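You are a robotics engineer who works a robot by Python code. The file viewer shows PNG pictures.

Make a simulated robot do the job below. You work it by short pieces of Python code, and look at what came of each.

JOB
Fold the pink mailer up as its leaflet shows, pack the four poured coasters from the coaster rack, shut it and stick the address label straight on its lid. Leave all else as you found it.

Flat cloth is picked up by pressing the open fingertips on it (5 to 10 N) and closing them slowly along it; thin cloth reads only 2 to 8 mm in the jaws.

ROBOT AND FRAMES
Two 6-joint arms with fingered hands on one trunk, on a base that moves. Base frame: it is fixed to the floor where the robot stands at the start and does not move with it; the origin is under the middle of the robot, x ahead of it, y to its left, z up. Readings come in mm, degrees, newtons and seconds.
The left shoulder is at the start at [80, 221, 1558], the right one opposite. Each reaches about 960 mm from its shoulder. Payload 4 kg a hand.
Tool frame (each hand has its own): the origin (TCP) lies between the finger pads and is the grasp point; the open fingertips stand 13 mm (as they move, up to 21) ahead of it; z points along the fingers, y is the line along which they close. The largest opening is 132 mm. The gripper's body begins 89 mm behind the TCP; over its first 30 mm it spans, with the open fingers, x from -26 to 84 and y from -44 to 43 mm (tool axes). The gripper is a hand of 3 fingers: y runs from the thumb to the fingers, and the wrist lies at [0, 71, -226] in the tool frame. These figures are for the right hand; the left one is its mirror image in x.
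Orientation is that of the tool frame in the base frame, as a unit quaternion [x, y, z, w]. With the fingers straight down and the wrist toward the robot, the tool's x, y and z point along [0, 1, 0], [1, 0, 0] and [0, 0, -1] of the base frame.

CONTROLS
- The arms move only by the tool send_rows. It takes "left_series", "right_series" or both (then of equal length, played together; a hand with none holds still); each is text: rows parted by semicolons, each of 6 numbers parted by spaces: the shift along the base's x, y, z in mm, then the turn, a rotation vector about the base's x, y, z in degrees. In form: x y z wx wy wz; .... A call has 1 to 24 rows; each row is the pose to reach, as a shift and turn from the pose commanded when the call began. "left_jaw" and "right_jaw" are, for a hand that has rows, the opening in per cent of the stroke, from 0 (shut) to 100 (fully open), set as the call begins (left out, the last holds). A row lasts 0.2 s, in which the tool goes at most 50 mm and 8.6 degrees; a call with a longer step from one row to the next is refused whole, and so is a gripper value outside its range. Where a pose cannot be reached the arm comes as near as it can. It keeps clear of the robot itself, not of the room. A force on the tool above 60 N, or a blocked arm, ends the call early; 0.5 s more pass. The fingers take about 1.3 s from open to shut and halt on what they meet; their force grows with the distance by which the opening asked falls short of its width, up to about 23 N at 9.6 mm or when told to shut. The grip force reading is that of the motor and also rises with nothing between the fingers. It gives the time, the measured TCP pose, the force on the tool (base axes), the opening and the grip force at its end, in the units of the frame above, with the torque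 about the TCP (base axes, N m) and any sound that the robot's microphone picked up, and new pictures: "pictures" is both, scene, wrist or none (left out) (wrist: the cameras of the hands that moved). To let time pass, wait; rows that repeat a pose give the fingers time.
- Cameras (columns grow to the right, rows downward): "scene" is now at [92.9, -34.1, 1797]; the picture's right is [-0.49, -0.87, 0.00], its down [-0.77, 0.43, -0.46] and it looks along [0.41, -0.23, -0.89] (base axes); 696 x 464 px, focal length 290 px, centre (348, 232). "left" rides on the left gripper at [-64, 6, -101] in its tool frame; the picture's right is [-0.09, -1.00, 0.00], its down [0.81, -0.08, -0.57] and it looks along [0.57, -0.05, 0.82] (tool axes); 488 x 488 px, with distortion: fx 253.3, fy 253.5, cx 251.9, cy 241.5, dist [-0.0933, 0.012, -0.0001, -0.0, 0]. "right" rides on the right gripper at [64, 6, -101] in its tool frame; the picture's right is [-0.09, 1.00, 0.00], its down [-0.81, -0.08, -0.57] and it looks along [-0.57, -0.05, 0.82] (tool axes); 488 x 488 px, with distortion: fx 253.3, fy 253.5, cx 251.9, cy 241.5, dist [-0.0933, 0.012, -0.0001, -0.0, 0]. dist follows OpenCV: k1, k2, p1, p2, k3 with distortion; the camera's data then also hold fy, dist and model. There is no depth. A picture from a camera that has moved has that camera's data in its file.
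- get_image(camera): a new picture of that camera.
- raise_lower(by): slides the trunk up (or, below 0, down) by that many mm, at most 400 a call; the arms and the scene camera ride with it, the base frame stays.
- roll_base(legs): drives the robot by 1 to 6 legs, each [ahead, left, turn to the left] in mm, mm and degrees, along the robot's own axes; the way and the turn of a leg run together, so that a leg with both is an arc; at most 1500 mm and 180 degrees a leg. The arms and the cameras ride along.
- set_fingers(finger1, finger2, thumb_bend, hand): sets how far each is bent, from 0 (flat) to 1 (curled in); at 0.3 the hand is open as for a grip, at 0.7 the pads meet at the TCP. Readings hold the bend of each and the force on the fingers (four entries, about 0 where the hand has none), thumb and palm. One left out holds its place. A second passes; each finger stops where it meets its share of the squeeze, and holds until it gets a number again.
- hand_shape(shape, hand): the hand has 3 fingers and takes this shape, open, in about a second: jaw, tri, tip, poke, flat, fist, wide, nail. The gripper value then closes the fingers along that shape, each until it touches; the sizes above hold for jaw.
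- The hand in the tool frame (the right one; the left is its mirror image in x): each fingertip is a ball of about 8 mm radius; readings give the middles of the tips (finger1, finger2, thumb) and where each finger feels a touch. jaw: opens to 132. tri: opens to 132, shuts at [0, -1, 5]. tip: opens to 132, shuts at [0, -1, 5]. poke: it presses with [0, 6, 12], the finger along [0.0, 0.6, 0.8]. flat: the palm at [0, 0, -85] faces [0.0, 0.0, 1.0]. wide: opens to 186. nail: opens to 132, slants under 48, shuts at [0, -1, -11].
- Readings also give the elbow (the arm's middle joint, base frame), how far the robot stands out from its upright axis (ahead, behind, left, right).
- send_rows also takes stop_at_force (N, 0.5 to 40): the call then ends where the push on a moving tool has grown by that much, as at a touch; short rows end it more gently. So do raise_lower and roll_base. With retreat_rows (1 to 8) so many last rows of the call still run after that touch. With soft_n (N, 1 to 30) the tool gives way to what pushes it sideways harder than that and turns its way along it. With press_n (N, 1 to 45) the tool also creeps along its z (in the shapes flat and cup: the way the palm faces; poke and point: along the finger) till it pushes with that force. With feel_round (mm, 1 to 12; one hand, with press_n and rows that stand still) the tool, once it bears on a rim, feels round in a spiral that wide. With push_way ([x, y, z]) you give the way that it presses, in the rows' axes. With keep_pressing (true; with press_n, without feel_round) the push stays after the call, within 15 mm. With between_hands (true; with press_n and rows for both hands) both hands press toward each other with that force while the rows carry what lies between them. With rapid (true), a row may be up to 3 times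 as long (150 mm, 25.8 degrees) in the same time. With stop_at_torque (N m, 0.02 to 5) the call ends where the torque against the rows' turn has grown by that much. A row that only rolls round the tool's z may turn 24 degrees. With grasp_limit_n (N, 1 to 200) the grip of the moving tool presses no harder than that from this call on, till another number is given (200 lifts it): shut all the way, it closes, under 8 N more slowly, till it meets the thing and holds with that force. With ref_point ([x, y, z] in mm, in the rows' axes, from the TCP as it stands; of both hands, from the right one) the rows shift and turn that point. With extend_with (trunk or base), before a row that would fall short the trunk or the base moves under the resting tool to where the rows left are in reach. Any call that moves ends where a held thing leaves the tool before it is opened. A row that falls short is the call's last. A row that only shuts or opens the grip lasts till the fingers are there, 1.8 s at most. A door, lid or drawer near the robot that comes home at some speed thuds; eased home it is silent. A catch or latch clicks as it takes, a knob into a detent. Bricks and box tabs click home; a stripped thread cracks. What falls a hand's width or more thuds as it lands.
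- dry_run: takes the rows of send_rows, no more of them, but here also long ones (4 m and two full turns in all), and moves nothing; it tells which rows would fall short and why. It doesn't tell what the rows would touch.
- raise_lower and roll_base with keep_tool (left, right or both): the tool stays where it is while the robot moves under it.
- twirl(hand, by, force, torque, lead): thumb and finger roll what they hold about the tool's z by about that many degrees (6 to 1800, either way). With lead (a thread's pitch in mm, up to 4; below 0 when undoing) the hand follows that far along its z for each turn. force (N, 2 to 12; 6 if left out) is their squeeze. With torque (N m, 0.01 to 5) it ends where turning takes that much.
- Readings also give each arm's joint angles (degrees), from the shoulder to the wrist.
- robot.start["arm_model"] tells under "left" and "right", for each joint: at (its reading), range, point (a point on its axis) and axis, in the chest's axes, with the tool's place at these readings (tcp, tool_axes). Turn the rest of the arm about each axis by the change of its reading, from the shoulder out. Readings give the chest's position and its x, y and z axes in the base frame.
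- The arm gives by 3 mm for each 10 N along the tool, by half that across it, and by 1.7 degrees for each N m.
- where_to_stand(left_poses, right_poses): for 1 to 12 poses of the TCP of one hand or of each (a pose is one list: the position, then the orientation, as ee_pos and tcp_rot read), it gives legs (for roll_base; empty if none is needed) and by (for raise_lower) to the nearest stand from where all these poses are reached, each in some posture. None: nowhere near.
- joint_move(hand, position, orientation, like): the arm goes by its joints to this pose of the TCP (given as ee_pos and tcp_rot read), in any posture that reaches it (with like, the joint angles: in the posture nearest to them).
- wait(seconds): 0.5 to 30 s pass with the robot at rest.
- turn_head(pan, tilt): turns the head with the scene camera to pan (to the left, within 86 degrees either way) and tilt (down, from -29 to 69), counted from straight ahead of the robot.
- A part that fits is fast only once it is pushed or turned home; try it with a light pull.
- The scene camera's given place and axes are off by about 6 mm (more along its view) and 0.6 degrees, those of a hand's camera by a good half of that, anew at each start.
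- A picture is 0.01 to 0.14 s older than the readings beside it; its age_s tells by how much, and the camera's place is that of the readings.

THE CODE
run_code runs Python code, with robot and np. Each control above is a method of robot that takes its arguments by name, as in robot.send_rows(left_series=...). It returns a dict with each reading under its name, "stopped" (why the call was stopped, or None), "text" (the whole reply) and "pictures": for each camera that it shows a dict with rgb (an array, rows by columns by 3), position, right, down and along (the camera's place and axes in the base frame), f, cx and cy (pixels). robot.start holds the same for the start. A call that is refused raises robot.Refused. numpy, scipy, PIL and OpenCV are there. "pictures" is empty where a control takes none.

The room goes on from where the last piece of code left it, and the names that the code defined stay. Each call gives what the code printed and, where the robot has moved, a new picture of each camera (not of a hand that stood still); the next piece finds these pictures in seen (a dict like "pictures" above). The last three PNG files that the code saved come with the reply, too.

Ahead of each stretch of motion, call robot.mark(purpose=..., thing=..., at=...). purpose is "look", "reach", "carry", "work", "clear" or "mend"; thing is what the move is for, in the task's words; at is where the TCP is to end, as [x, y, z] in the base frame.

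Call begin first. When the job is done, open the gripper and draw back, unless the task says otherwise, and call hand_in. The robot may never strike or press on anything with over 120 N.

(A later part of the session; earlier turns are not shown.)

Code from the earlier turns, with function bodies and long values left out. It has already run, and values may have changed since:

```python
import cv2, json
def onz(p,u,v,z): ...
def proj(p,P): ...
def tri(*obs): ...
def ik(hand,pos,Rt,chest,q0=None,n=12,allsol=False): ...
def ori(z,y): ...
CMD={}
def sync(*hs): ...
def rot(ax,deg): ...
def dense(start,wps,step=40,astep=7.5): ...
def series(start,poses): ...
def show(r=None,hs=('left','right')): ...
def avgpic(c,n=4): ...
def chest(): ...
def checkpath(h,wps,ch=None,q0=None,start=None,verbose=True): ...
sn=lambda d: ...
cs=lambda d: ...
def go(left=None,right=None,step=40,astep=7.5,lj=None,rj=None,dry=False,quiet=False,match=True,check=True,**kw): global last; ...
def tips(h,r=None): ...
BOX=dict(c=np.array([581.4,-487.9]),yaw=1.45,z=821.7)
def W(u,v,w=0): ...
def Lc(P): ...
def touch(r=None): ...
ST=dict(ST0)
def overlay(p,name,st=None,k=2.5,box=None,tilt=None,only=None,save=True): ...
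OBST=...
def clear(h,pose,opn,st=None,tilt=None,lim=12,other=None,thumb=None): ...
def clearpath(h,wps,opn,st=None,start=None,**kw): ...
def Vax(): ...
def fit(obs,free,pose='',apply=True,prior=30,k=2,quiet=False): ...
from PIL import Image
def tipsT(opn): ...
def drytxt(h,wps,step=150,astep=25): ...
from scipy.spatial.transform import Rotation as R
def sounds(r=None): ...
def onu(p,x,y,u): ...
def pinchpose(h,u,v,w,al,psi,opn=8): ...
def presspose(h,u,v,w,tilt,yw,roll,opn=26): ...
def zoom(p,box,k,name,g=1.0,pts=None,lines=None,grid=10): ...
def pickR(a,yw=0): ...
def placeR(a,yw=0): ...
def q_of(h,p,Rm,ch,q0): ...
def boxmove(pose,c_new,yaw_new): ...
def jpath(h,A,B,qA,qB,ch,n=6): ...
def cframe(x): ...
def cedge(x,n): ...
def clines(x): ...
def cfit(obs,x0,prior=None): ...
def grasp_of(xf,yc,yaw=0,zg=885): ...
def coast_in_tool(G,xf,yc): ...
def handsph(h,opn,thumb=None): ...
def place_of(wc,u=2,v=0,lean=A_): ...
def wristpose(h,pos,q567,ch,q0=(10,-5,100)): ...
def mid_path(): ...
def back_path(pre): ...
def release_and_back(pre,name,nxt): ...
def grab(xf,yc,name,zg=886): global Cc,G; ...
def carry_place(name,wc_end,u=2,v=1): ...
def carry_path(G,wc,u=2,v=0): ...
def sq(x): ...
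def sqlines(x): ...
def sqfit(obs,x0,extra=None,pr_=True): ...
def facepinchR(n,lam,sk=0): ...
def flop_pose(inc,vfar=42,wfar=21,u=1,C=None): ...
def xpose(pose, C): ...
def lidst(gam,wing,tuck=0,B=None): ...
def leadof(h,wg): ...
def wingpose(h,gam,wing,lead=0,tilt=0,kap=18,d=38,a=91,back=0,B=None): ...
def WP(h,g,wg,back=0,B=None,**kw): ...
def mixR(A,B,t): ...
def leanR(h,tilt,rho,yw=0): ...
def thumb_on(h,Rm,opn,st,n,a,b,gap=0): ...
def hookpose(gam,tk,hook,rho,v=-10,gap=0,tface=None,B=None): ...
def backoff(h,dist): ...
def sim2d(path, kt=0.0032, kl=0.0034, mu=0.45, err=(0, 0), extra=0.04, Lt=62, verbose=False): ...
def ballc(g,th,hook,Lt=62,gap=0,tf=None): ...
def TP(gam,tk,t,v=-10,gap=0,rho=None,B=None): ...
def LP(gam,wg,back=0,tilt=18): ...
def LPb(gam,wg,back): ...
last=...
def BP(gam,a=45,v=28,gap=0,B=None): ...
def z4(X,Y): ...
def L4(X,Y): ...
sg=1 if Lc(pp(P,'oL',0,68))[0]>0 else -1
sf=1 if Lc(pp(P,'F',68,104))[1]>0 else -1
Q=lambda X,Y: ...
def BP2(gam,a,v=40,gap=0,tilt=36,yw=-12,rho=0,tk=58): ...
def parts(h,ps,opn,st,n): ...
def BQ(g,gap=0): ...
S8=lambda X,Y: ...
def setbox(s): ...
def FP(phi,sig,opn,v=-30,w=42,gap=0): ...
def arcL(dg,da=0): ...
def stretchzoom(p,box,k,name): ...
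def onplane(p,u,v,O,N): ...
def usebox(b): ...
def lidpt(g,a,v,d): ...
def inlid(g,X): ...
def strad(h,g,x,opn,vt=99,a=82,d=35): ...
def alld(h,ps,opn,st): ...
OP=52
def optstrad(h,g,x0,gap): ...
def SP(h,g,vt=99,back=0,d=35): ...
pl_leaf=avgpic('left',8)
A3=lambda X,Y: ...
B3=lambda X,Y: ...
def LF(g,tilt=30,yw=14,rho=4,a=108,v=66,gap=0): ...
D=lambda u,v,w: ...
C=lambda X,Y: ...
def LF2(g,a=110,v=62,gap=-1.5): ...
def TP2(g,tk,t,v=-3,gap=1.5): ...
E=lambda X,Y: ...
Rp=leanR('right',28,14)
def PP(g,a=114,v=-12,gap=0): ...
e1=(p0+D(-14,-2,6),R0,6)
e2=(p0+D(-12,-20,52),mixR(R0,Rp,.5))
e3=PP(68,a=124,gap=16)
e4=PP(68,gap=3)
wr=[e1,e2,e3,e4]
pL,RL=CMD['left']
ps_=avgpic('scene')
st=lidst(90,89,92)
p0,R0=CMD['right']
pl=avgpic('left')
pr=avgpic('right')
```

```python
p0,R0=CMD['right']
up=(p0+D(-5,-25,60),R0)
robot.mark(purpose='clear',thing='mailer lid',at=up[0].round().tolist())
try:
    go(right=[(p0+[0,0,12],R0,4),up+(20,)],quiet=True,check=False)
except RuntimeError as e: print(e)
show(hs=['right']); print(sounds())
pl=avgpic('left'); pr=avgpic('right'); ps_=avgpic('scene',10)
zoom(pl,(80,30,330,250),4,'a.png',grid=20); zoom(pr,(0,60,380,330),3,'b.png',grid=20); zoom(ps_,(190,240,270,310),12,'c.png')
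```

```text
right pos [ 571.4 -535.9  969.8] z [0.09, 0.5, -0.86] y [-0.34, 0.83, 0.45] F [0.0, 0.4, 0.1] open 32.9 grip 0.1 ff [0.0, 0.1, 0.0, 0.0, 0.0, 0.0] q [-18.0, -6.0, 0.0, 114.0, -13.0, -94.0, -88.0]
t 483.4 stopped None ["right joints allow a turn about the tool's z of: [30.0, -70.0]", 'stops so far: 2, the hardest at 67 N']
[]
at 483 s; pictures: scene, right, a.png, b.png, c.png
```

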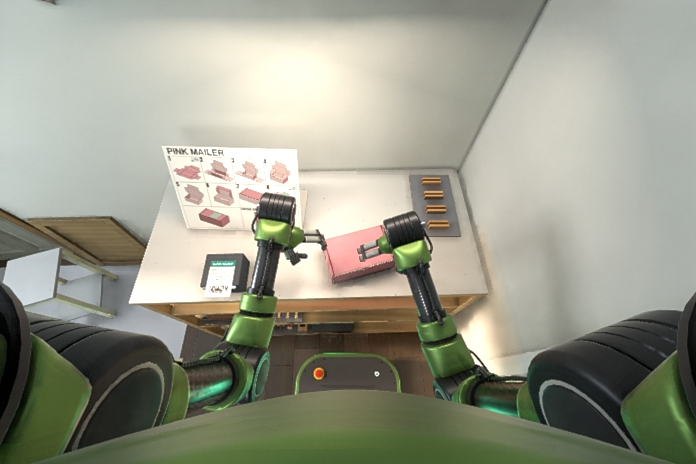

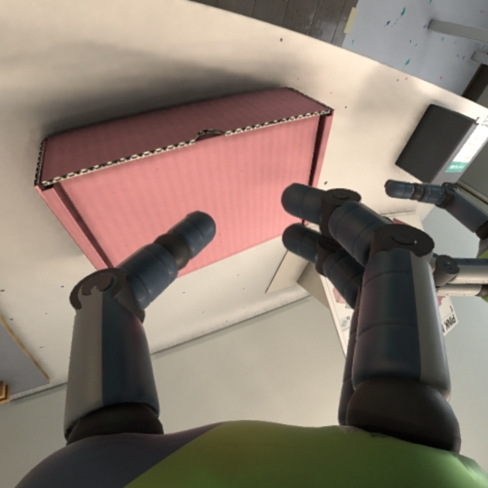

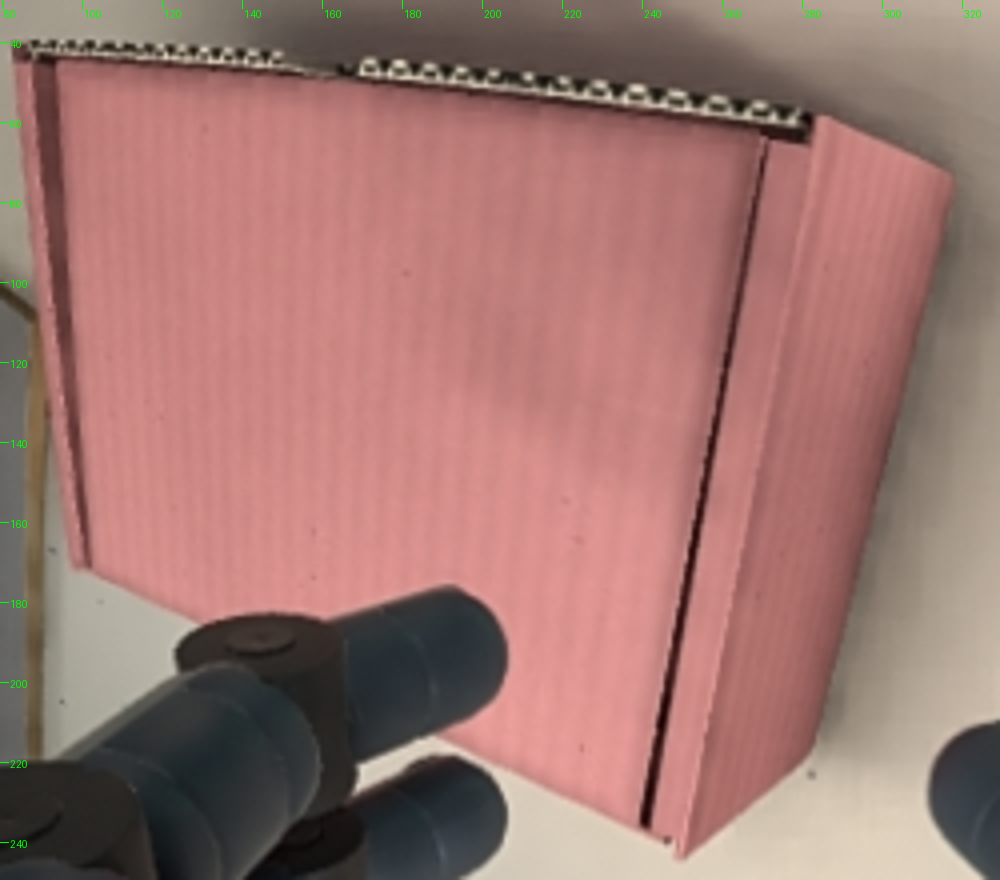

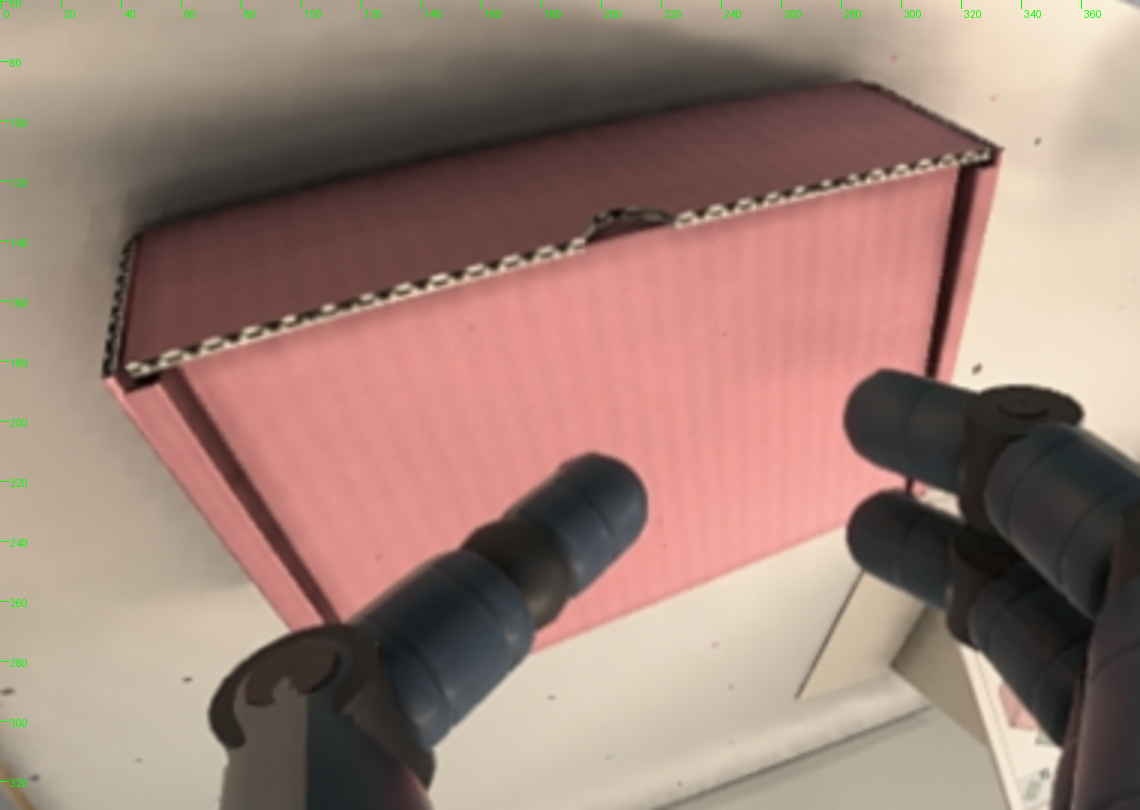

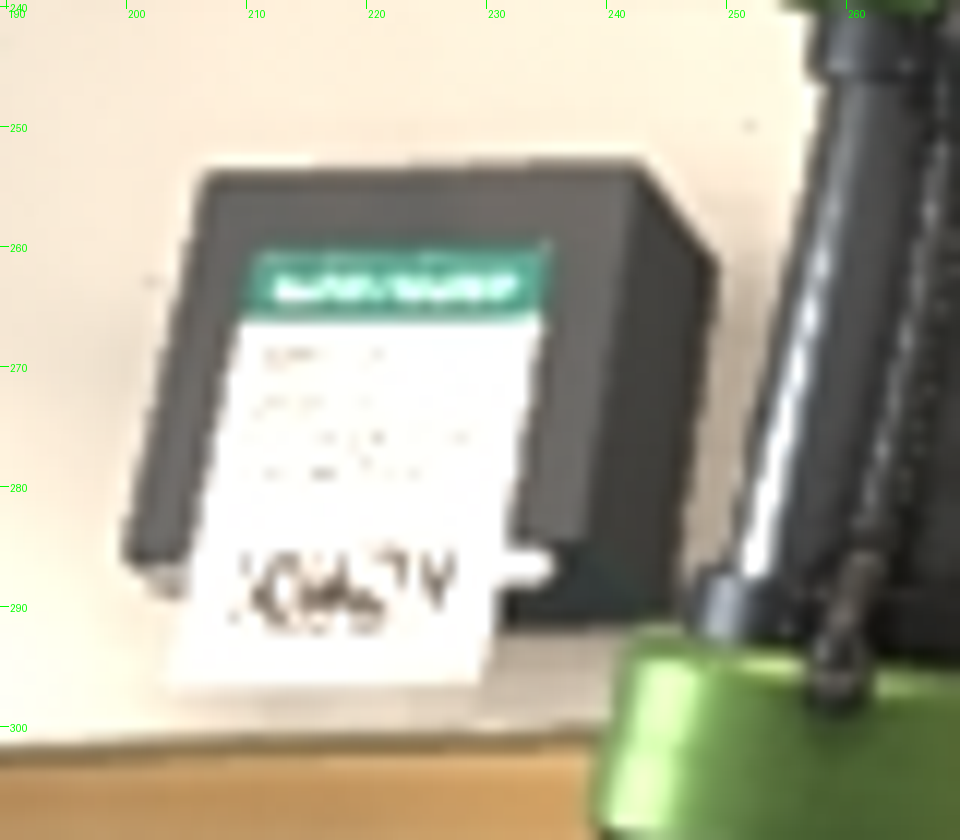

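```python
ST.update(lidst(92,89,92))
A4=lambda X,Y:((80+X/4)*2,(30+Y/4)*2); B3b=lambda X,Y:(X/3*2,(60+Y/3)*2)
obs=[(pl,'oL',69.5,68*sg,*A4(678,850)),(pl,'oL',69.5,-68*sg,*A4(818,116)),(pl,'oL',0,-68*sg,*A4(948,178)),(pl,'oL',0,68*sg,*A4(808,750)),(pl,'F',68,104*sf,*A4(805,128)),(pl,'F',68,-104*sf,*A4(30,54)),(pl,'B',68,-104*sf,*A4(80,566)),
(pr,'F',68,104*sf,*B3b(990,158)),(pr,'F',68,-104*sf,*B3b(128,376)),(pr,'F',0,104*sf,*B3b(862,86)),(pr,'F',0,-104*sf,*B3b(140,238)),(pr,'F',68,13*sf,*B3b(675,227)),(pr,'F',68,-13*sf,*B3b(585,250))]
fit(obs,['F'],'x y yaw',apply=True)
overlay(pl,'a.png',k=4,box=(80,30,330,250),only=['F','lid','oL','oR'])
# leaflet rectified
def rectify(p,O,A,B,a0,a1,b0,b1,k,name):
    aa,bb=np.meshgrid(np.arange(a0,a1,1/k),np.arange(b1,b0,-1/k))
    X=O+aa[...,None]*A+bb[...,None]*B
    uv=proj(p,X.reshape(-1,3)).reshape(*aa.shape,2).astype(np.float32)
    im=cv2.remap(p['rgb'],uv[...,0],uv[...,1],cv2.INTER_CUBIC); Image.fromarray(im).save(name); return im
import cv2
O=np.array([716,-308,820.]);A_=-np.array([19,420,0.])/420.4;B_=np.array([155,-7,250.])/294.2
rectify(pl_leaf,O,A_,B_,-190,20,-10,190,5,'b.png');
zoom(pl_leaf,(150,280,370,440),5,'c.png',grid=20)
```

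```text
{'F': 90.1} {'c': [623.5, -506.5], 'yaw': 15.8, 'z': 822.5, 'pitch': 0, 'roll': 0, 'dz': 0} res [3.45 2.62 2.53 1.21 3.34 3.86 1.22 2.   3.04 3.76 4.03 4.38 1.71]
at 483 s; pictures: a.png, b.png, c.png
```

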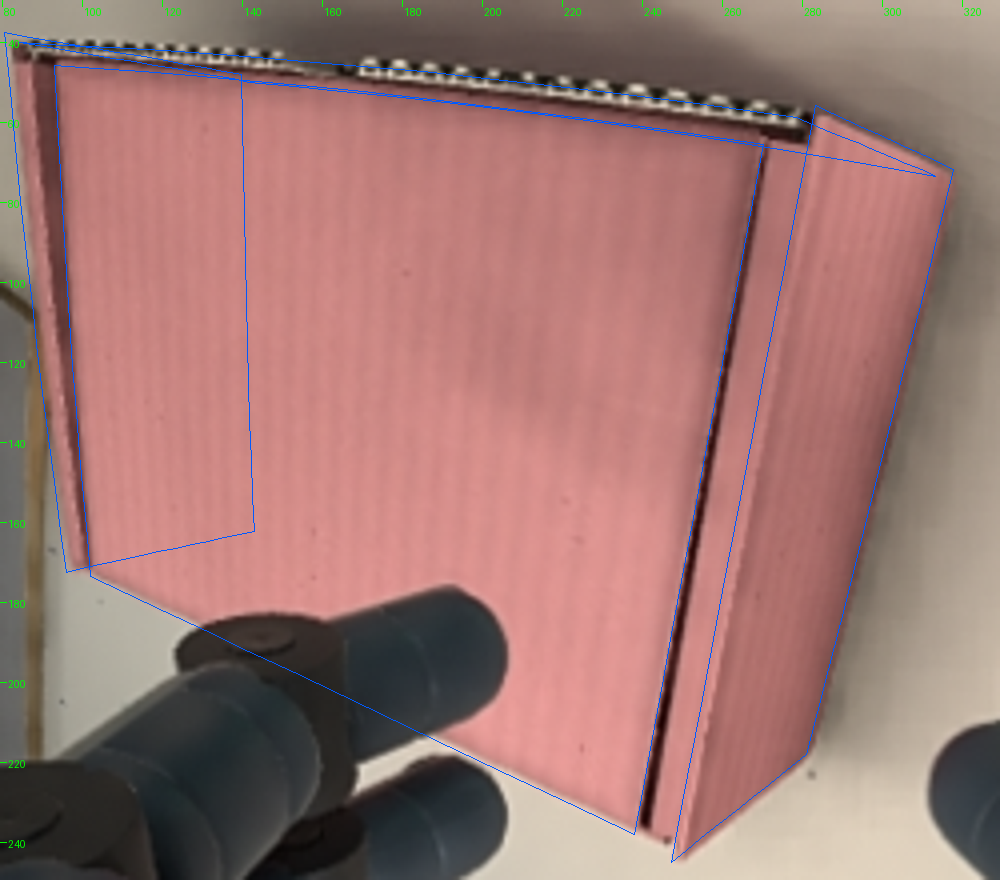

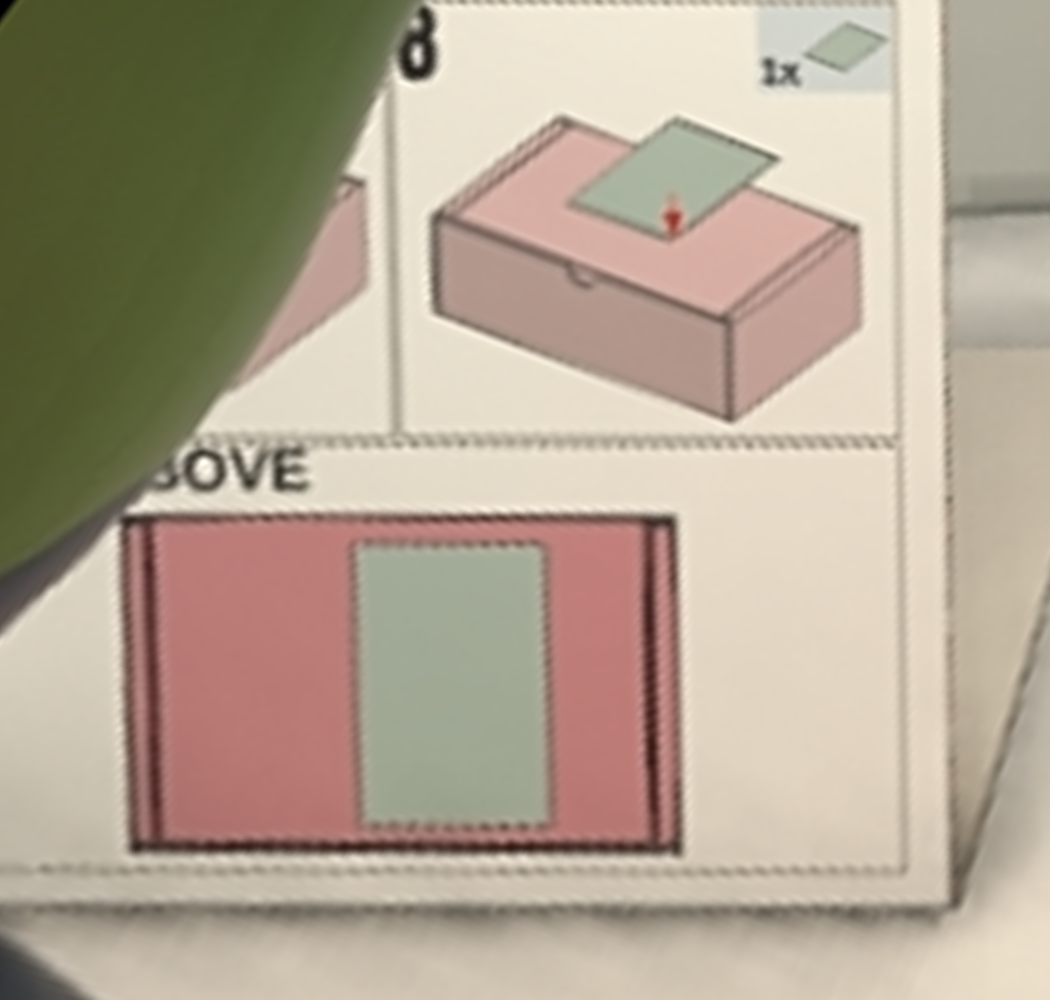

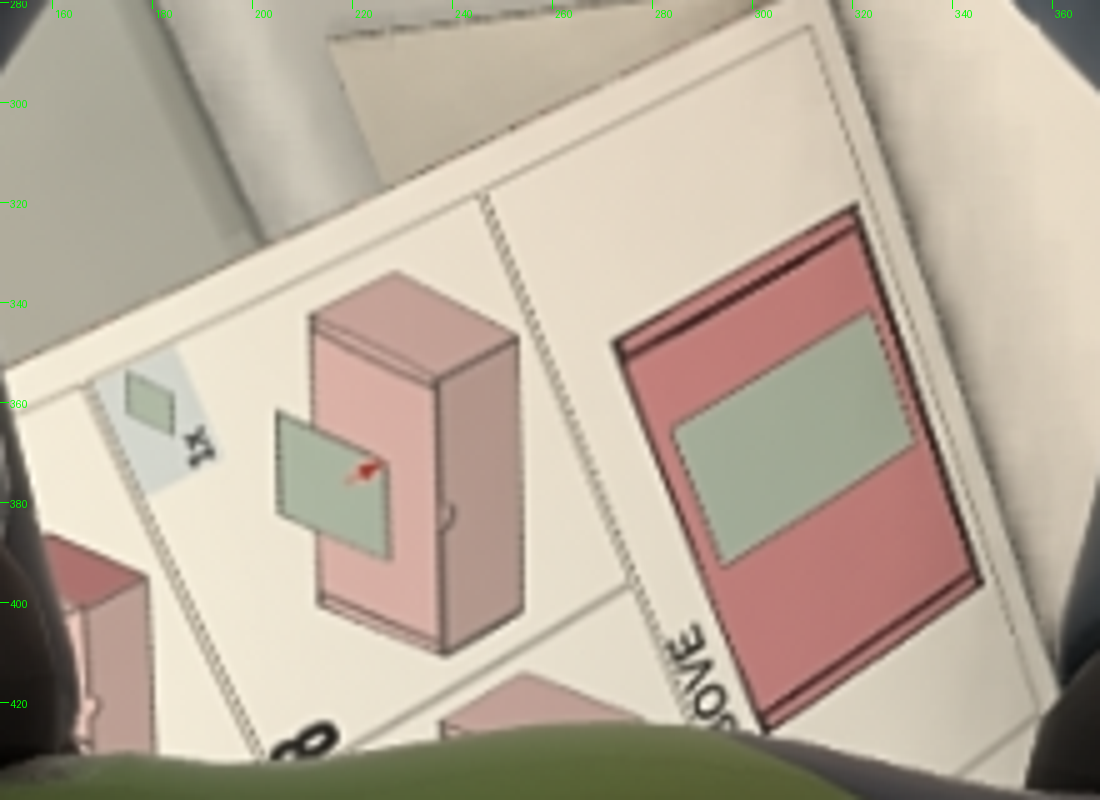

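```python
zoom(pr,(385,85,488,200),9,'a.png',g=.7)
S12=lambda X,Y:(190+X/12-.5,240+Y/12-.5)
cn={'FL':(253,252),'FR':(553,245),'NR':(480,681),'NL':(165,688),'topFL':(200,172),'topFR':(640,160),'topNR':(583,540),'topNL':(124,553),'barR':(550,567)}
for z in (880,895,910):
    Q_={k:onz(ps_,*S12(*v),z) for k,v in cn.items()}
    print(z,{k:v[:2].round(1).tolist() for k,v in Q_.items()},'w',np.linalg.norm(Q_['FL']-Q_['FR']).round(1),np.linalg.norm(Q_['NL']-Q_['NR']).round(1),'l',np.linalg.norm(Q_['FR']-Q_['NR']).round(1))
print('botFR',onz(ps_,*S12(718,262),820).round(1),'botNR',onz(ps_,*S12(675,628),820).round(1))
print(OBST)
```

```text
880 {'FL': [587.8, -33.8], 'FR': [589.4, -113.6], 'NR': [471.2, -116.1], 'NL': [469.8, -37.3], 'topFL': [611.1, -14.4], 'topFR': [614.1, -132.8], 'topNR': [507.8, -135.7], 'topNL': [504.9, -18.8], 'barR': [500.7, -128.5]} w 79.8 78.8 l 118.2
895 {'FL': [581.6, -41.4], 'FR': [583.1, -119.8], 'NR': [467.0, -122.3], 'NL': [465.7, -44.9], 'topFL': [604.5, -22.4], 'topFR': [607.4, -138.7], 'topNR': [502.9, -141.5], 'topNL': [500.1, -26.7], 'barR': [496.0, -134.5]} w 78.4 77.5 l 116.1
910 {'FL': [575.3, -49.0], 'FR': [576.9, -126.0], 'NR': [462.8, -128.5], 'NL': [461.5, -52.4], 'topFL': [597.9, -30.3], 'topFR': [600.7, -144.6], 'topNR': [498.1, -147.4], 'topNL': [495.4, -34.6], 'barR': [491.3, -140.4]} w 77.0 76.1 l 114.1
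botFR [ 608.9 -136.7  820. ] botNR [ 502.3 -141.5  820. ]
{'disp': ([490, -140, 820], [622, -20, 898]), 'wall': ([-500, -1100, 0], [1200, -965, 2500]), 'bwall': ([1000, -1000, 0], [1100, 500, 2500])}
at 483 s; pictures: a.png
```

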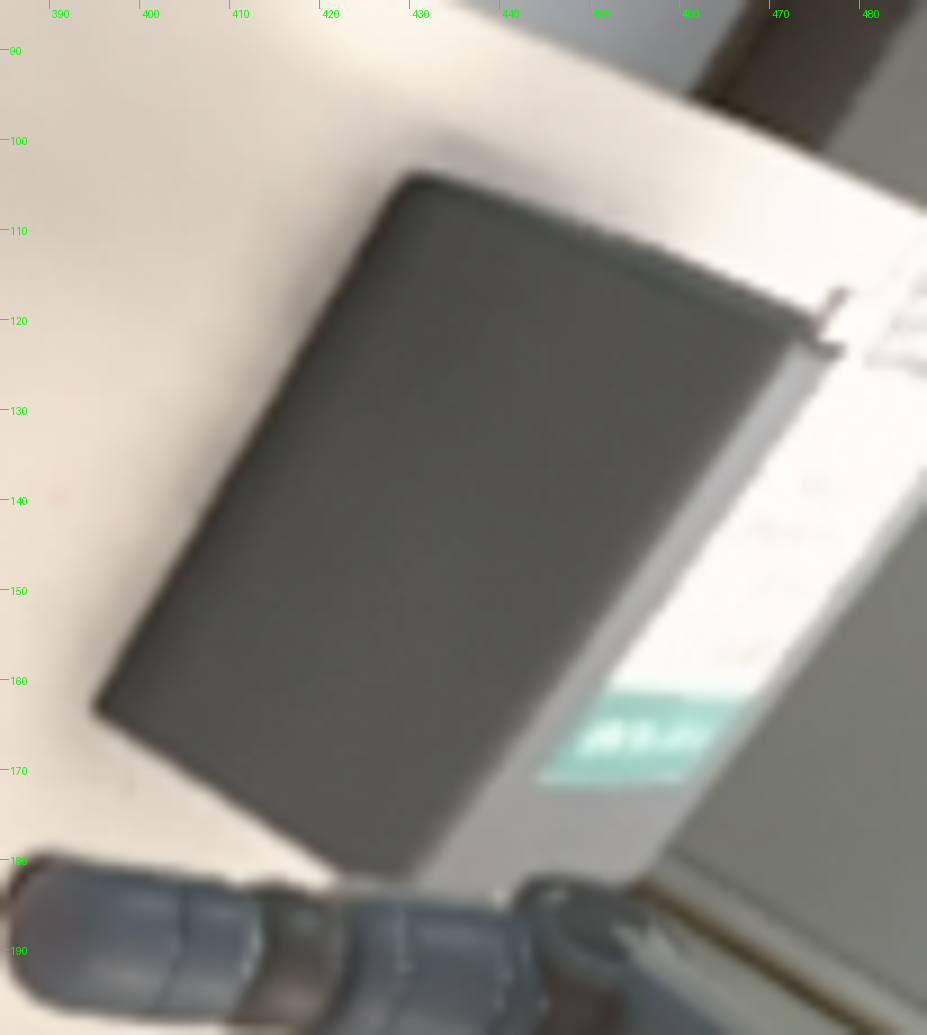

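```python
R9=lambda X,Y:(385+X/9-.5,85+Y/9-.5)
print(tri((ps_,*S12(*cn['FR'])),(pr,*R9(537,780))),tri((ps_,*S12(*cn['FL'])),(pr,*R9(685,783))),tri((ps_,*S12(*cn['topNR'])),(pr,*R9(797,338))),tri((ps_,*S12(718,262)),(pr,*R9(92,708))))
print(chest())
def pinchR(az,pitch=0):
    # az: heading of the fingers in degrees (0 = +x), thumb under
    return ori(np.array([cs(az),sn(az),0.]),np.array([0,0,1.]))
qL=np.array(last['left_joint angles'],float)
for az in (0,-15,-30,-45,-60,-75,-90):
    Rm=pinchR(az); p=np.array([478,-83,895.])
    e,q=ik('left',p,Rm,chest(),q0=qL)
    R2=rot(Vax(),16)@rot([0,0,1],BOX['yaw']-1.3)@Rm; p2=W(-44,-20,69+28)
    e2,q2=ik('left',p2,R2,chest(),q0=q)
    print(az,'pick',round(e,1),q.round(),(p+Rm@[0,71,-226]).round(),'place',round(e2,1),q2.round(),(p2+R2@[0,71,-226]).round(),R2[:,2].round(2))
```

```text
(array([ 579.54, -121.32,  898.  ]), [2.2, 2.2]) (array([578.63, -42.95, 897.5 ]), [1.8, 1.8]) (array([ 500.39, -142.97,  897.61]), [1.6, 1.6]) (array([ 605.39, -138.4 ,  824.36]), [1.6, 1.6])
[ 131.9 -472.4 1504.6]
0 pick 0.0 [  76.  -24.    0.   89.   56.  -63. -102.] [252. -83. 966.] place 0.0 [-61.   2.   0.  81. -34. -76.  82.] [ 395. -587. 1050.] [ 0.93  0.24 -0.28]
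-15 pick 0.0 [  77.  -16.    0.   83.   52.  -77. -109.] [260. -25. 966.] place 0.0 [-57.  -6.   0.  89. -30. -63.  68.] [ 388. -528. 1048.] [ 0.96 -0.02 -0.26]
-30 pick 0.0 [  75.   -8.    0.   76.   48.  -87. -116.] [282.  30. 966.] place 0.0 [-50. -13.   0.  94. -19. -48.  47.] [ 395. -470. 1041.] [ 0.93 -0.28 -0.24]
-45 pick 0.0 [  72.    1.    0.   67.   43.  -94. -124.] [318.  77. 966.] place 0.0 [-39. -15.   0.  94.   5. -39.  11.] [ 417. -416. 1031.] [ 0.84 -0.51 -0.19]
-60 pick 0.0 [  67.    9.    0.   56.   38.  -99. -132.] [365. 113. 966.] place 0.0 [-26. -14.   0.  91.  34. -43. -31.] [ 451. -370. 1018.] [ 0.68 -0.72 -0.13]
-75 pick 0.0 [  61.   19.    0.   43.   32. -100. -142.] [420. 135. 966.] place 0.0 [-17.  -9.   0.  84.  49. -56. -59.] [ 496. -335. 1003.] [ 0.48 -0.87 -0.07]
-90 pick 0.0 [  56.   32.    0.   20.   26.  -96. -153.] [478. 143. 966.] place 0.0 [-11.  -1.   0.  72.  56. -69. -77.] [ 549. -314.  986.] [ 0.25 -0.97  0.01]
at 483 s; pictures: none, as the robot has not moved
```

```python
AZ=-28
LABY=1.0; LABC=np.array([465.5,-83.,897.])   # middle of the near edge
def Ldir(): return np.array([cs(LABY),sn(LABY),0.]),np.array([-sn(LABY),cs(LABY),0.])
Rk=pinchR(AZ)
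pk=LABC+Ldir()[0]*13-Rk[:,2]*4.3
OBST['disp']=([494,-145,820],[608,-20,896])
pre=(pk-Rk[:,2]*50+[0,0,0],Rk)
via1=(np.array([520,-270,1000.]),mixR(CMD['left'][1],Rk,.3))
via2=(np.array([440,-120,965.]),mixR(CMD['left'][1],Rk,.72))
wl=[via1,via2,pre]
clearpath('left',wl+[(pk,Rk)],34,lim=25); checkpath('left',wl+[(pk,Rk)]); print(drytxt('left',wl+[(pk,Rk)]))
R2=rot(Vax(),18)@rot([0,0,1],BOX['yaw']-LABY)@Rk; p2=W(-44,-20,69+31)-R2[:,2]*4.3
lift=(pk+[-15,0,70],Rk); over=(p2+D(-25,0,45),R2); mid=(np.array([505,-300,985.]),mixR(Rk,R2,.5))
w_=wl+[(pk,Rk),lift,mid,over,(p2,R2)]
checkpath('left',w_); print(drytxt('left',w_))
print(clear('left',(p2,R2),0,lim=25),clear('left',(p2,R2),16,lim=25))
```

```text
left clear {'disp': (6, 'thT', 45)} of 46
left worst 0.0 end q [  77.   -9.    0.   77.   48.  -87. -116.] min [  -4.  -23.    0.   75.   -4. -111. -121.] max [ 86.  -5.   0. 126.  48. -87. -66.]
left hand would fall short: row 2, 3, 4, 5 (row 2: the arm would meet the robot's body; short by 8.0 mm and 1.0 degrees; another posture of the arm reaches the last pose; with extend_with the robot lo
left worst 0.0 end q [-51. -12.   0.  95. -19. -53.  49.] min [ -56.  -42.    0.   75.  -20. -111. -121.] max [ 86.  -5.   0. 126.  48. -39.  51.]
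left hand would fall short: row 2, 3, 4, 5, 6, 7, 8, 9, 10, 11 (row 2: the arm would meet the robot's body; short by 8.0 mm and 1.0 degrees; another posture of the arm reaches the last pose; with exte
{'F': (9, 'th1'), 'lid': (13, 'th2'), 'tuck': (14, 'th2')} {'F': (-2, 'th2'), 'lid': (3, 'th2'), 'tuck': (3, 'th2')}
at 483 s; pictures: scene
```

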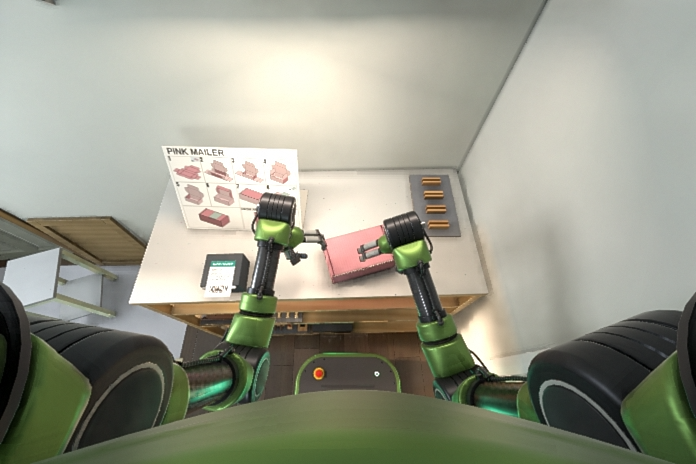

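```python
def PQ(ps): return list(map(float,ps[0]))+list(map(float,R.from_matrix(ps[1]).as_quat()))
def dryfull(h,wps,step=150,astep=25):
    ps=dense(CMD[h],wps,step,astep)
    r=robot.dry_run(**{h+'_series':series(CMD[h],ps)}); return len(ps),r['text'].split('\n')[0][:600]
print(dryfull('left',wl+[(pk,Rk)]))
print(dryfull('left',[over,(p2,R2)]))
for az in (-15,-28,-45):
    Rk_=pinchR(az); pk_=LABC+Ldir()[0]*13-Rk_[:,2]*4.3
    R2_=rot(Vax(),18)@rot([0,0,1],BOX['yaw']-LABY)@Rk_; p2_=W(-44,-20,100)-R2_[:,2]*4.3
    r=robot.where_to_stand(left_poses=[PQ((pk_-Rk_[:,2]*50,Rk_)),PQ((pk_,Rk_)),PQ((p2_,R2_)),PQ((p2_-R2_[:,2]*45,R2_)),PQ((np.array([500,-300,985.]),mixR(Rk_,R2_,.5)))],right_poses=[PQ(PP(91,a=30,v=-20))])
    print(az,r['text'].split('\n')[0][:300],r.get('legs'),r.get('by'))
print([l for l in last['text'].split('\n') if l.startswith(('trunk','stands','robot x'))])
```

```text
(5, "left hand would fall short: row 2, 3, 4, 5 (row 2: the arm would meet the robot's body; short by 8.0 mm and 1.0 degrees; another posture of the arm reaches the last pose; with extend_with the robot looks for a place from which the rows are in reach)")
(5, 'every row is in reach')
-15 legs: [] [] -100.0
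-28 legs: [[0.0, 75.0, 0.0]] [[0.0, 75.0, 0.0]] 0.0
-45 legs: [[0.0, 75.0, 0.0]] [[0.0, 75.0, 0.0]] -100.0
['trunk travel left (down, up): [-757.0, 83.0]', 'robot x, y, heading: [128.3, -471.3, 0.0]', 'stands out: [504.0, 290.0, 302.0, 311.0]']
at 483 s; pictures: scene
```

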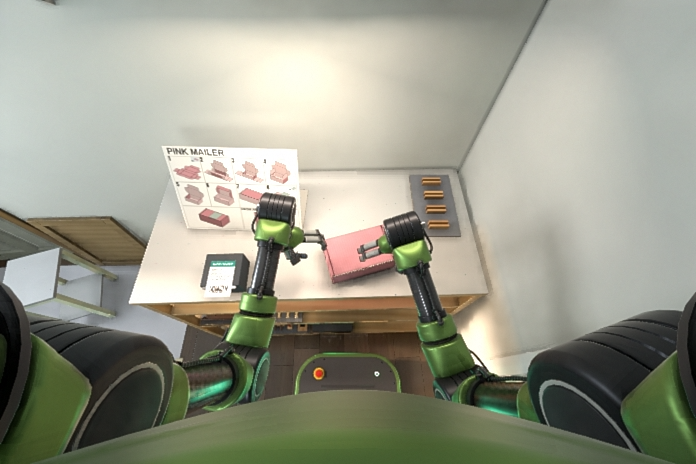

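```python
def dryshift(h,wps,dx,dy,step=110,astep=20):
    ws=[(w[0]-[dx,dy,0],w[1]) for w in wps]
    ps=dense(CMD[h],ws,step,astep)
    r=robot.dry_run(**{h+'_series':series(CMD[h],ps)}); return len(ps),r['text'].split('\n')[0][:130]
out_=(p2-R2[:,2]*45,R2)
for dx,dy in ((-70,0),(-120,0),(-70,80),(0,100),(-110,110),(-60,140)):
    v1=(np.array([520+dx*.5,-230+dy*.5,1000.]),via1[1])
    print(dx,dy,dryshift('left',[v1,via2,pre,(pk,Rk),lift,mid,over,(p2,R2),out_],dx,dy),dryshift('right',[PP(91,a=30,v=-20),PP(91,a=110,v=0)],dx,dy))
```

```text
-70 0 (16, "left hand would fall short: row 10, 11, 12, 13, 14, 15, 16 (row 10: the arm would meet the robot's body; short by 53.0 mm and 3.0 ") (3, 'every row is in reach')
-120 0 (16, "left hand would fall short: row 11, 12, 13, 14, 15, 16 (row 11: the arm would meet the robot's body; short by 54.0 mm and 3.0 degr") (3, 'every row is in reach')
-70 80 (16, "left hand would fall short: row 4, 5, 6, 9, 10, 11, 12, 13, 14, 15, 16 (row 4: the arm would meet the robot's body; short by 15.0 ") (3, 'every row is in reach')
0 100 (16, "left hand would fall short: row 3, 4, 5, 6, 7, 8, 9, 10, 11, 12, 13, 14, 15, 16 (row 3: the arm would meet the robot's body; short") (3, 'every row is in reach')
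-110 110 (16, "left hand would fall short: row 9, 10, 11, 12, 13, 14, 15, 16 (row 9: the arm would meet the robot's body; short by 45.0 mm and 2.") (3, 'every row is in reach')
-60 140 (16, "left hand would fall short: row 3, 4, 5, 6, 7, 8, 9, 10, 11, 12, 13, 14, 15, 16 (row 3: the arm would meet the robot's body; short") (3, 'every row is in reach')
at 483 s; pictures: scene
```

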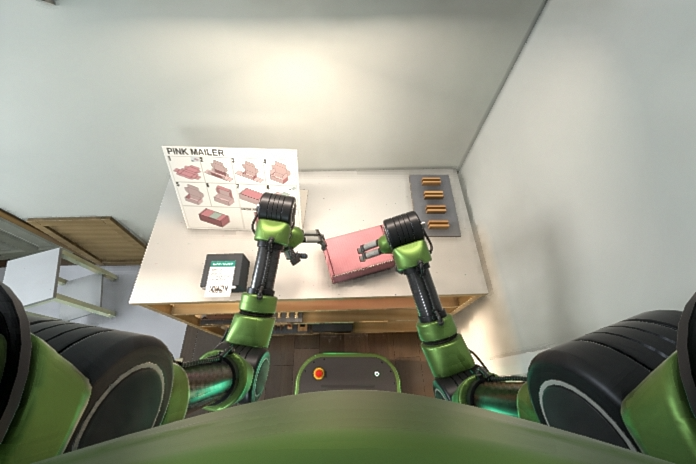

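```python
mid1=(np.array([540,-150,1000.]),mixR(Rk,R2,.4)); mid2=(np.array([610,-340,1000.]),mixR(Rk,R2,.8))
for dx,dy in ((-50,0),(-70,0),(-100,0),(-100,40)):
    v1=(np.array([540+dx*.3,-220+dy*.5,1000.]),via1[1])
    print(dx,dy,dryshift('left',[v1,via2,pre,(pk,Rk),lift,mid1,mid2,over,(p2,R2),out_],dx,dy,90,15))
```

```text
-50 0 (19, "left hand would fall short: row 13 (row 13: the arm would meet the robot's body; short by 24.0 mm and 1.0 degrees; another posture")
-70 0 (19, 'every row is in reach')
-100 0 (19, 'left hand would fall short: row 18 (row 18: the arm would meet the other arm; short by 31.0 mm and 0.0 degrees; another posture of')
-100 40 (19, 'left hand would fall short: row 18 (row 18: the arm would meet the other arm; short by 50.0 mm and 0.0 degrees; another posture of')
at 483 s; pictures: scene
```

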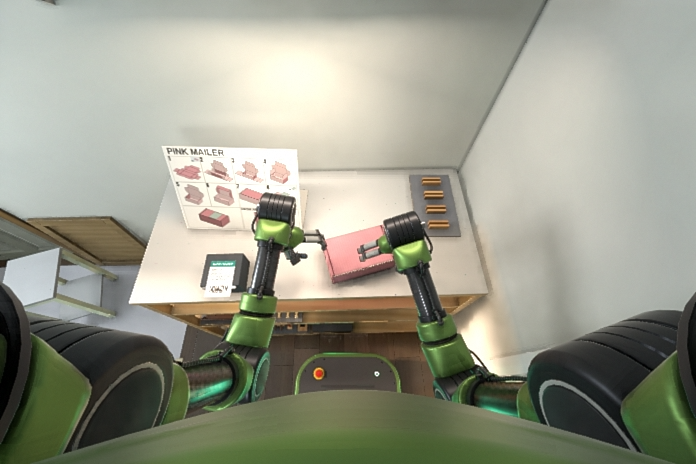

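```python
robot.mark(purpose='reach',thing='address label on its dispenser',at=pk.round().tolist())
last=robot.roll_base(legs=[[-90,0,0]]); sync(); show(); print([l for l in last['text'].split('\n') if l.startswith(('robot x','chest'))])
ps2=avgpic('scene',10)
overlay(ps2,'a.png',k=8,box=(300,185,425,295),only=['F','lid','oL','oR'])
zoom(ps2,(195,215,275,285),12,'b.png',lines=[[LABC+Ldir()[1]*38,LABC-Ldir()[1]*38,LABC-Ldir()[1]*38+Ldir()[0]*115,LABC+Ldir()[1]*38+Ldir()[0]*115,LABC+Ldir()[1]*38]])
```

```text
left pos [ 502.4 -365.8  957.2] z [0.11, -0.5, -0.86] y [0.31, -0.8, 0.51] F [0.3, 0.4, -0.2] open 52.5 grip 0.0 ff [0.1, 0.0, 0.1, 0.1, 0.0, 0.0] q [-8.0, 0.0, 0.0, 106.0, -7.0, -114.0, -65.0]
right pos [ 483.8 -536.1  970.4] z [0.09, 0.5, -0.86] y [-0.34, 0.83, 0.45] F [-0.2, -0.5, -0.7] open 32.9 grip 0.2 ff [0.0, 0.0, 0.0, 0.1, 0.0, 0.1] q [-18.0, -6.0, 0.0, 114.0, -13.0, -94.0, -88.0]
t 485.4 stopped None ['stops so far: 2, the hardest at 67 N']
['robot x, y, heading: [39.5, -476.1, -0.3]', 'chest position: [44.9, -472.3, 1504.0]', 'chest axes: [[1.0, -0.004, -0.0034], [0.004, 1.0, -0.0001], [0.0034, 0.0, 1.0]]']
at 485 s; pictures: scene, right, left, a.png, b.png
```

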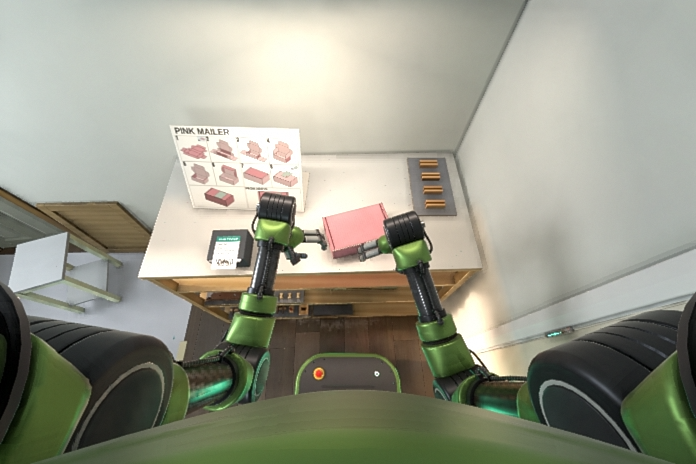

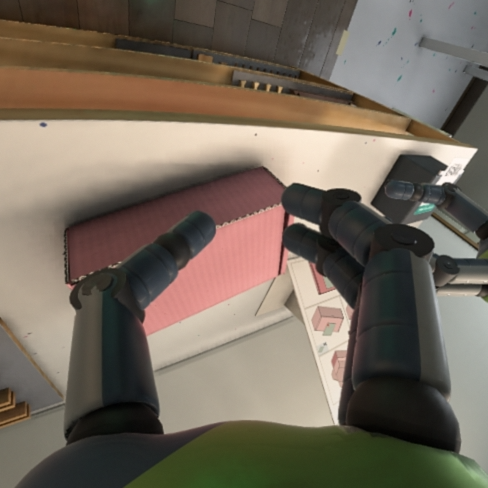

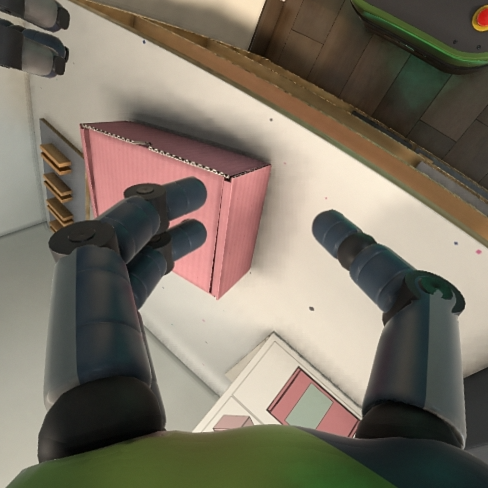

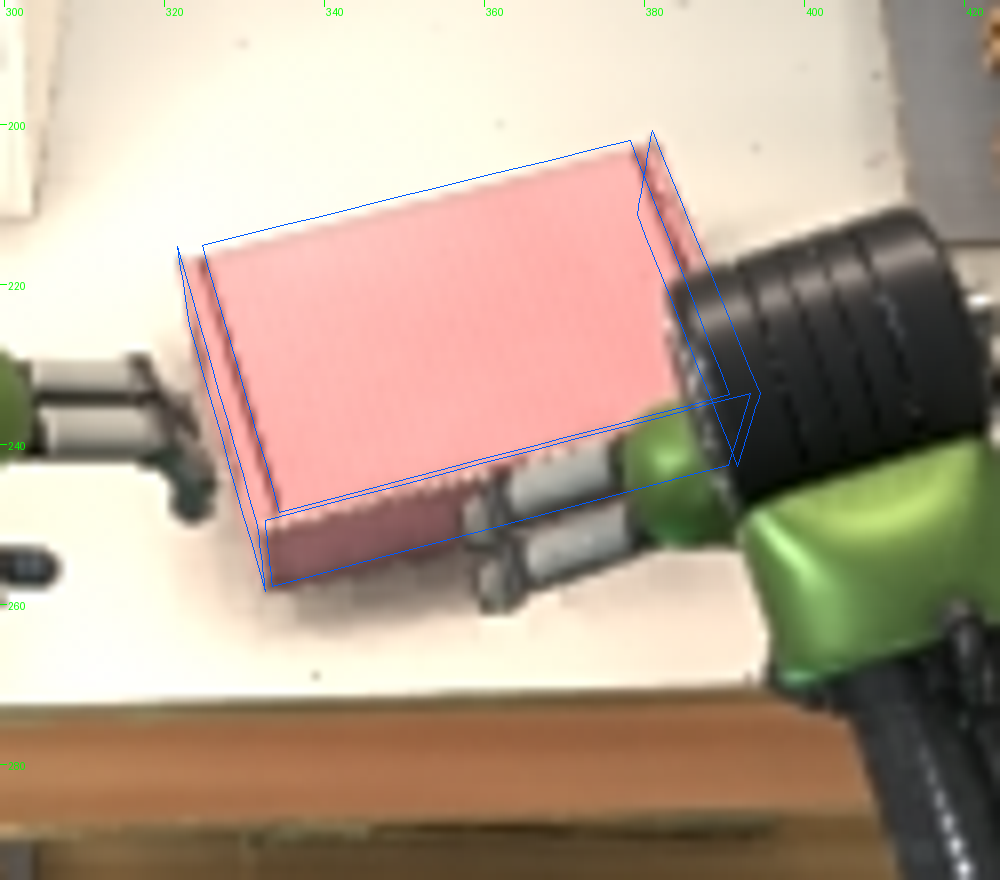

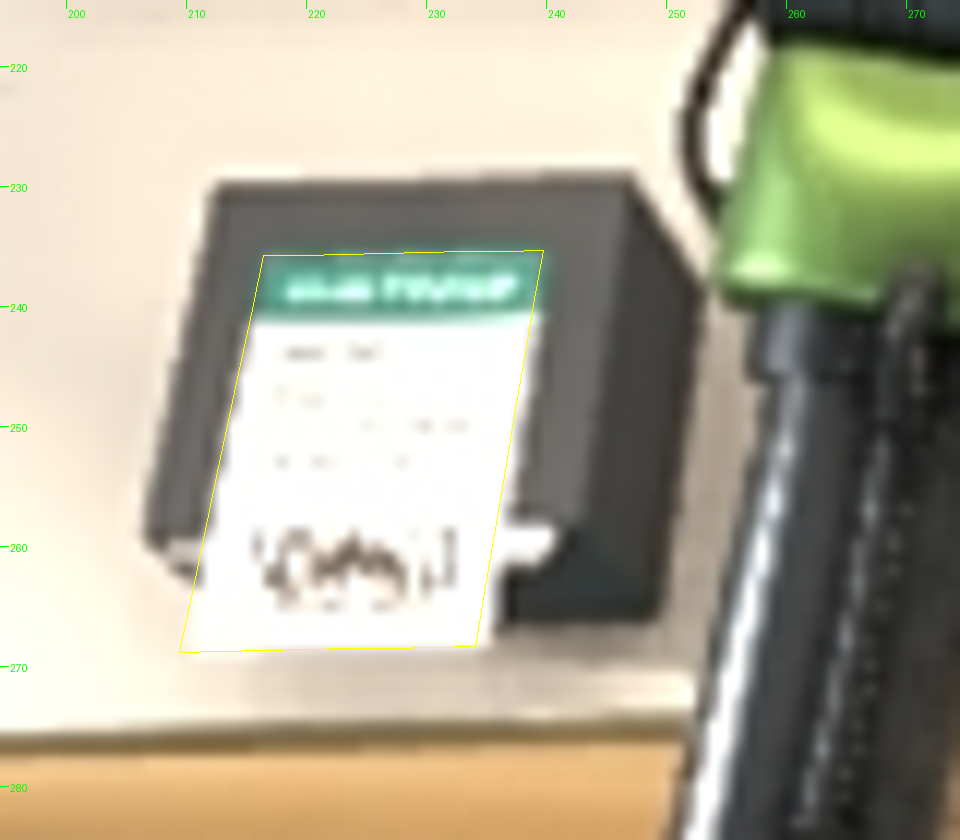

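```python
via1=(np.array([465,-235,990.]),mixR(CMD['left'][1],Rk,.35))
via2=(np.array([425,-100,950.]),mixR(CMD['left'][1],Rk,.8))
rw=(W(20,-125,125)-Rp@tipsT(34)[2],Rp)
clearpath('left',[via1,via2,pre],45,lim=30); clearpath('right',[rw],34,lim=30)
print(dryfull('left',[via1,via2,pre,(pk,Rk)],60,12))
go(left=[via1,via2],right=[rw],lj=26,step=35,astep=8)
pl=avgpic('left')
LAB=lambda: [LABC+Ldir()[1]*38,LABC-Ldir()[1]*38,LABC-Ldir()[1]*38+Ldir()[0]*115,LABC+Ldir()[1]*38+Ldir()[0]*115,LABC+Ldir()[1]*38]
zoom(pl,(0,0,488,488),2,'a.png',lines=[LAB()],grid=20)
```

```text
left clear {} of 36
right clear {} of 20
(9, 'every row is in reach')
left pos [ 423.9 -103.4  948.4] z [0.79, -0.58, -0.2] y [0.13, -0.16, 0.98] F [-0.3, 0.3, -0.4] open 34.3 grip 0.1 ff [0.0, 0.1, 0.0, 0.0, 0.0, 0.0] q [64.0, -12.0, 0.0, 97.0, 38.0, -90.0, -103.0]
right pos [ 666.1 -601.2  962.5] z [0.09, 0.51, -0.86] y [-0.34, 0.82, 0.45] F [0.0, -0.5, 0.6] open 32.9 grip 0.1 ff [0.0, 0.0, 0.1, 0.2, 0.0, 0.1] q [-4.0, 19.0, 0.0, 82.0, -9.0, -84.0, -100.0]
t 488.4 stopped None ["left joints allow a turn about the tool's z of: [60.0, -40.0]", "right joints allow a turn about the tool's z of: [60.0, -60.0]", 'stops so far: 2, the hardest at 67 N']
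at 488 s; pictures: scene, right, left, a.png
```

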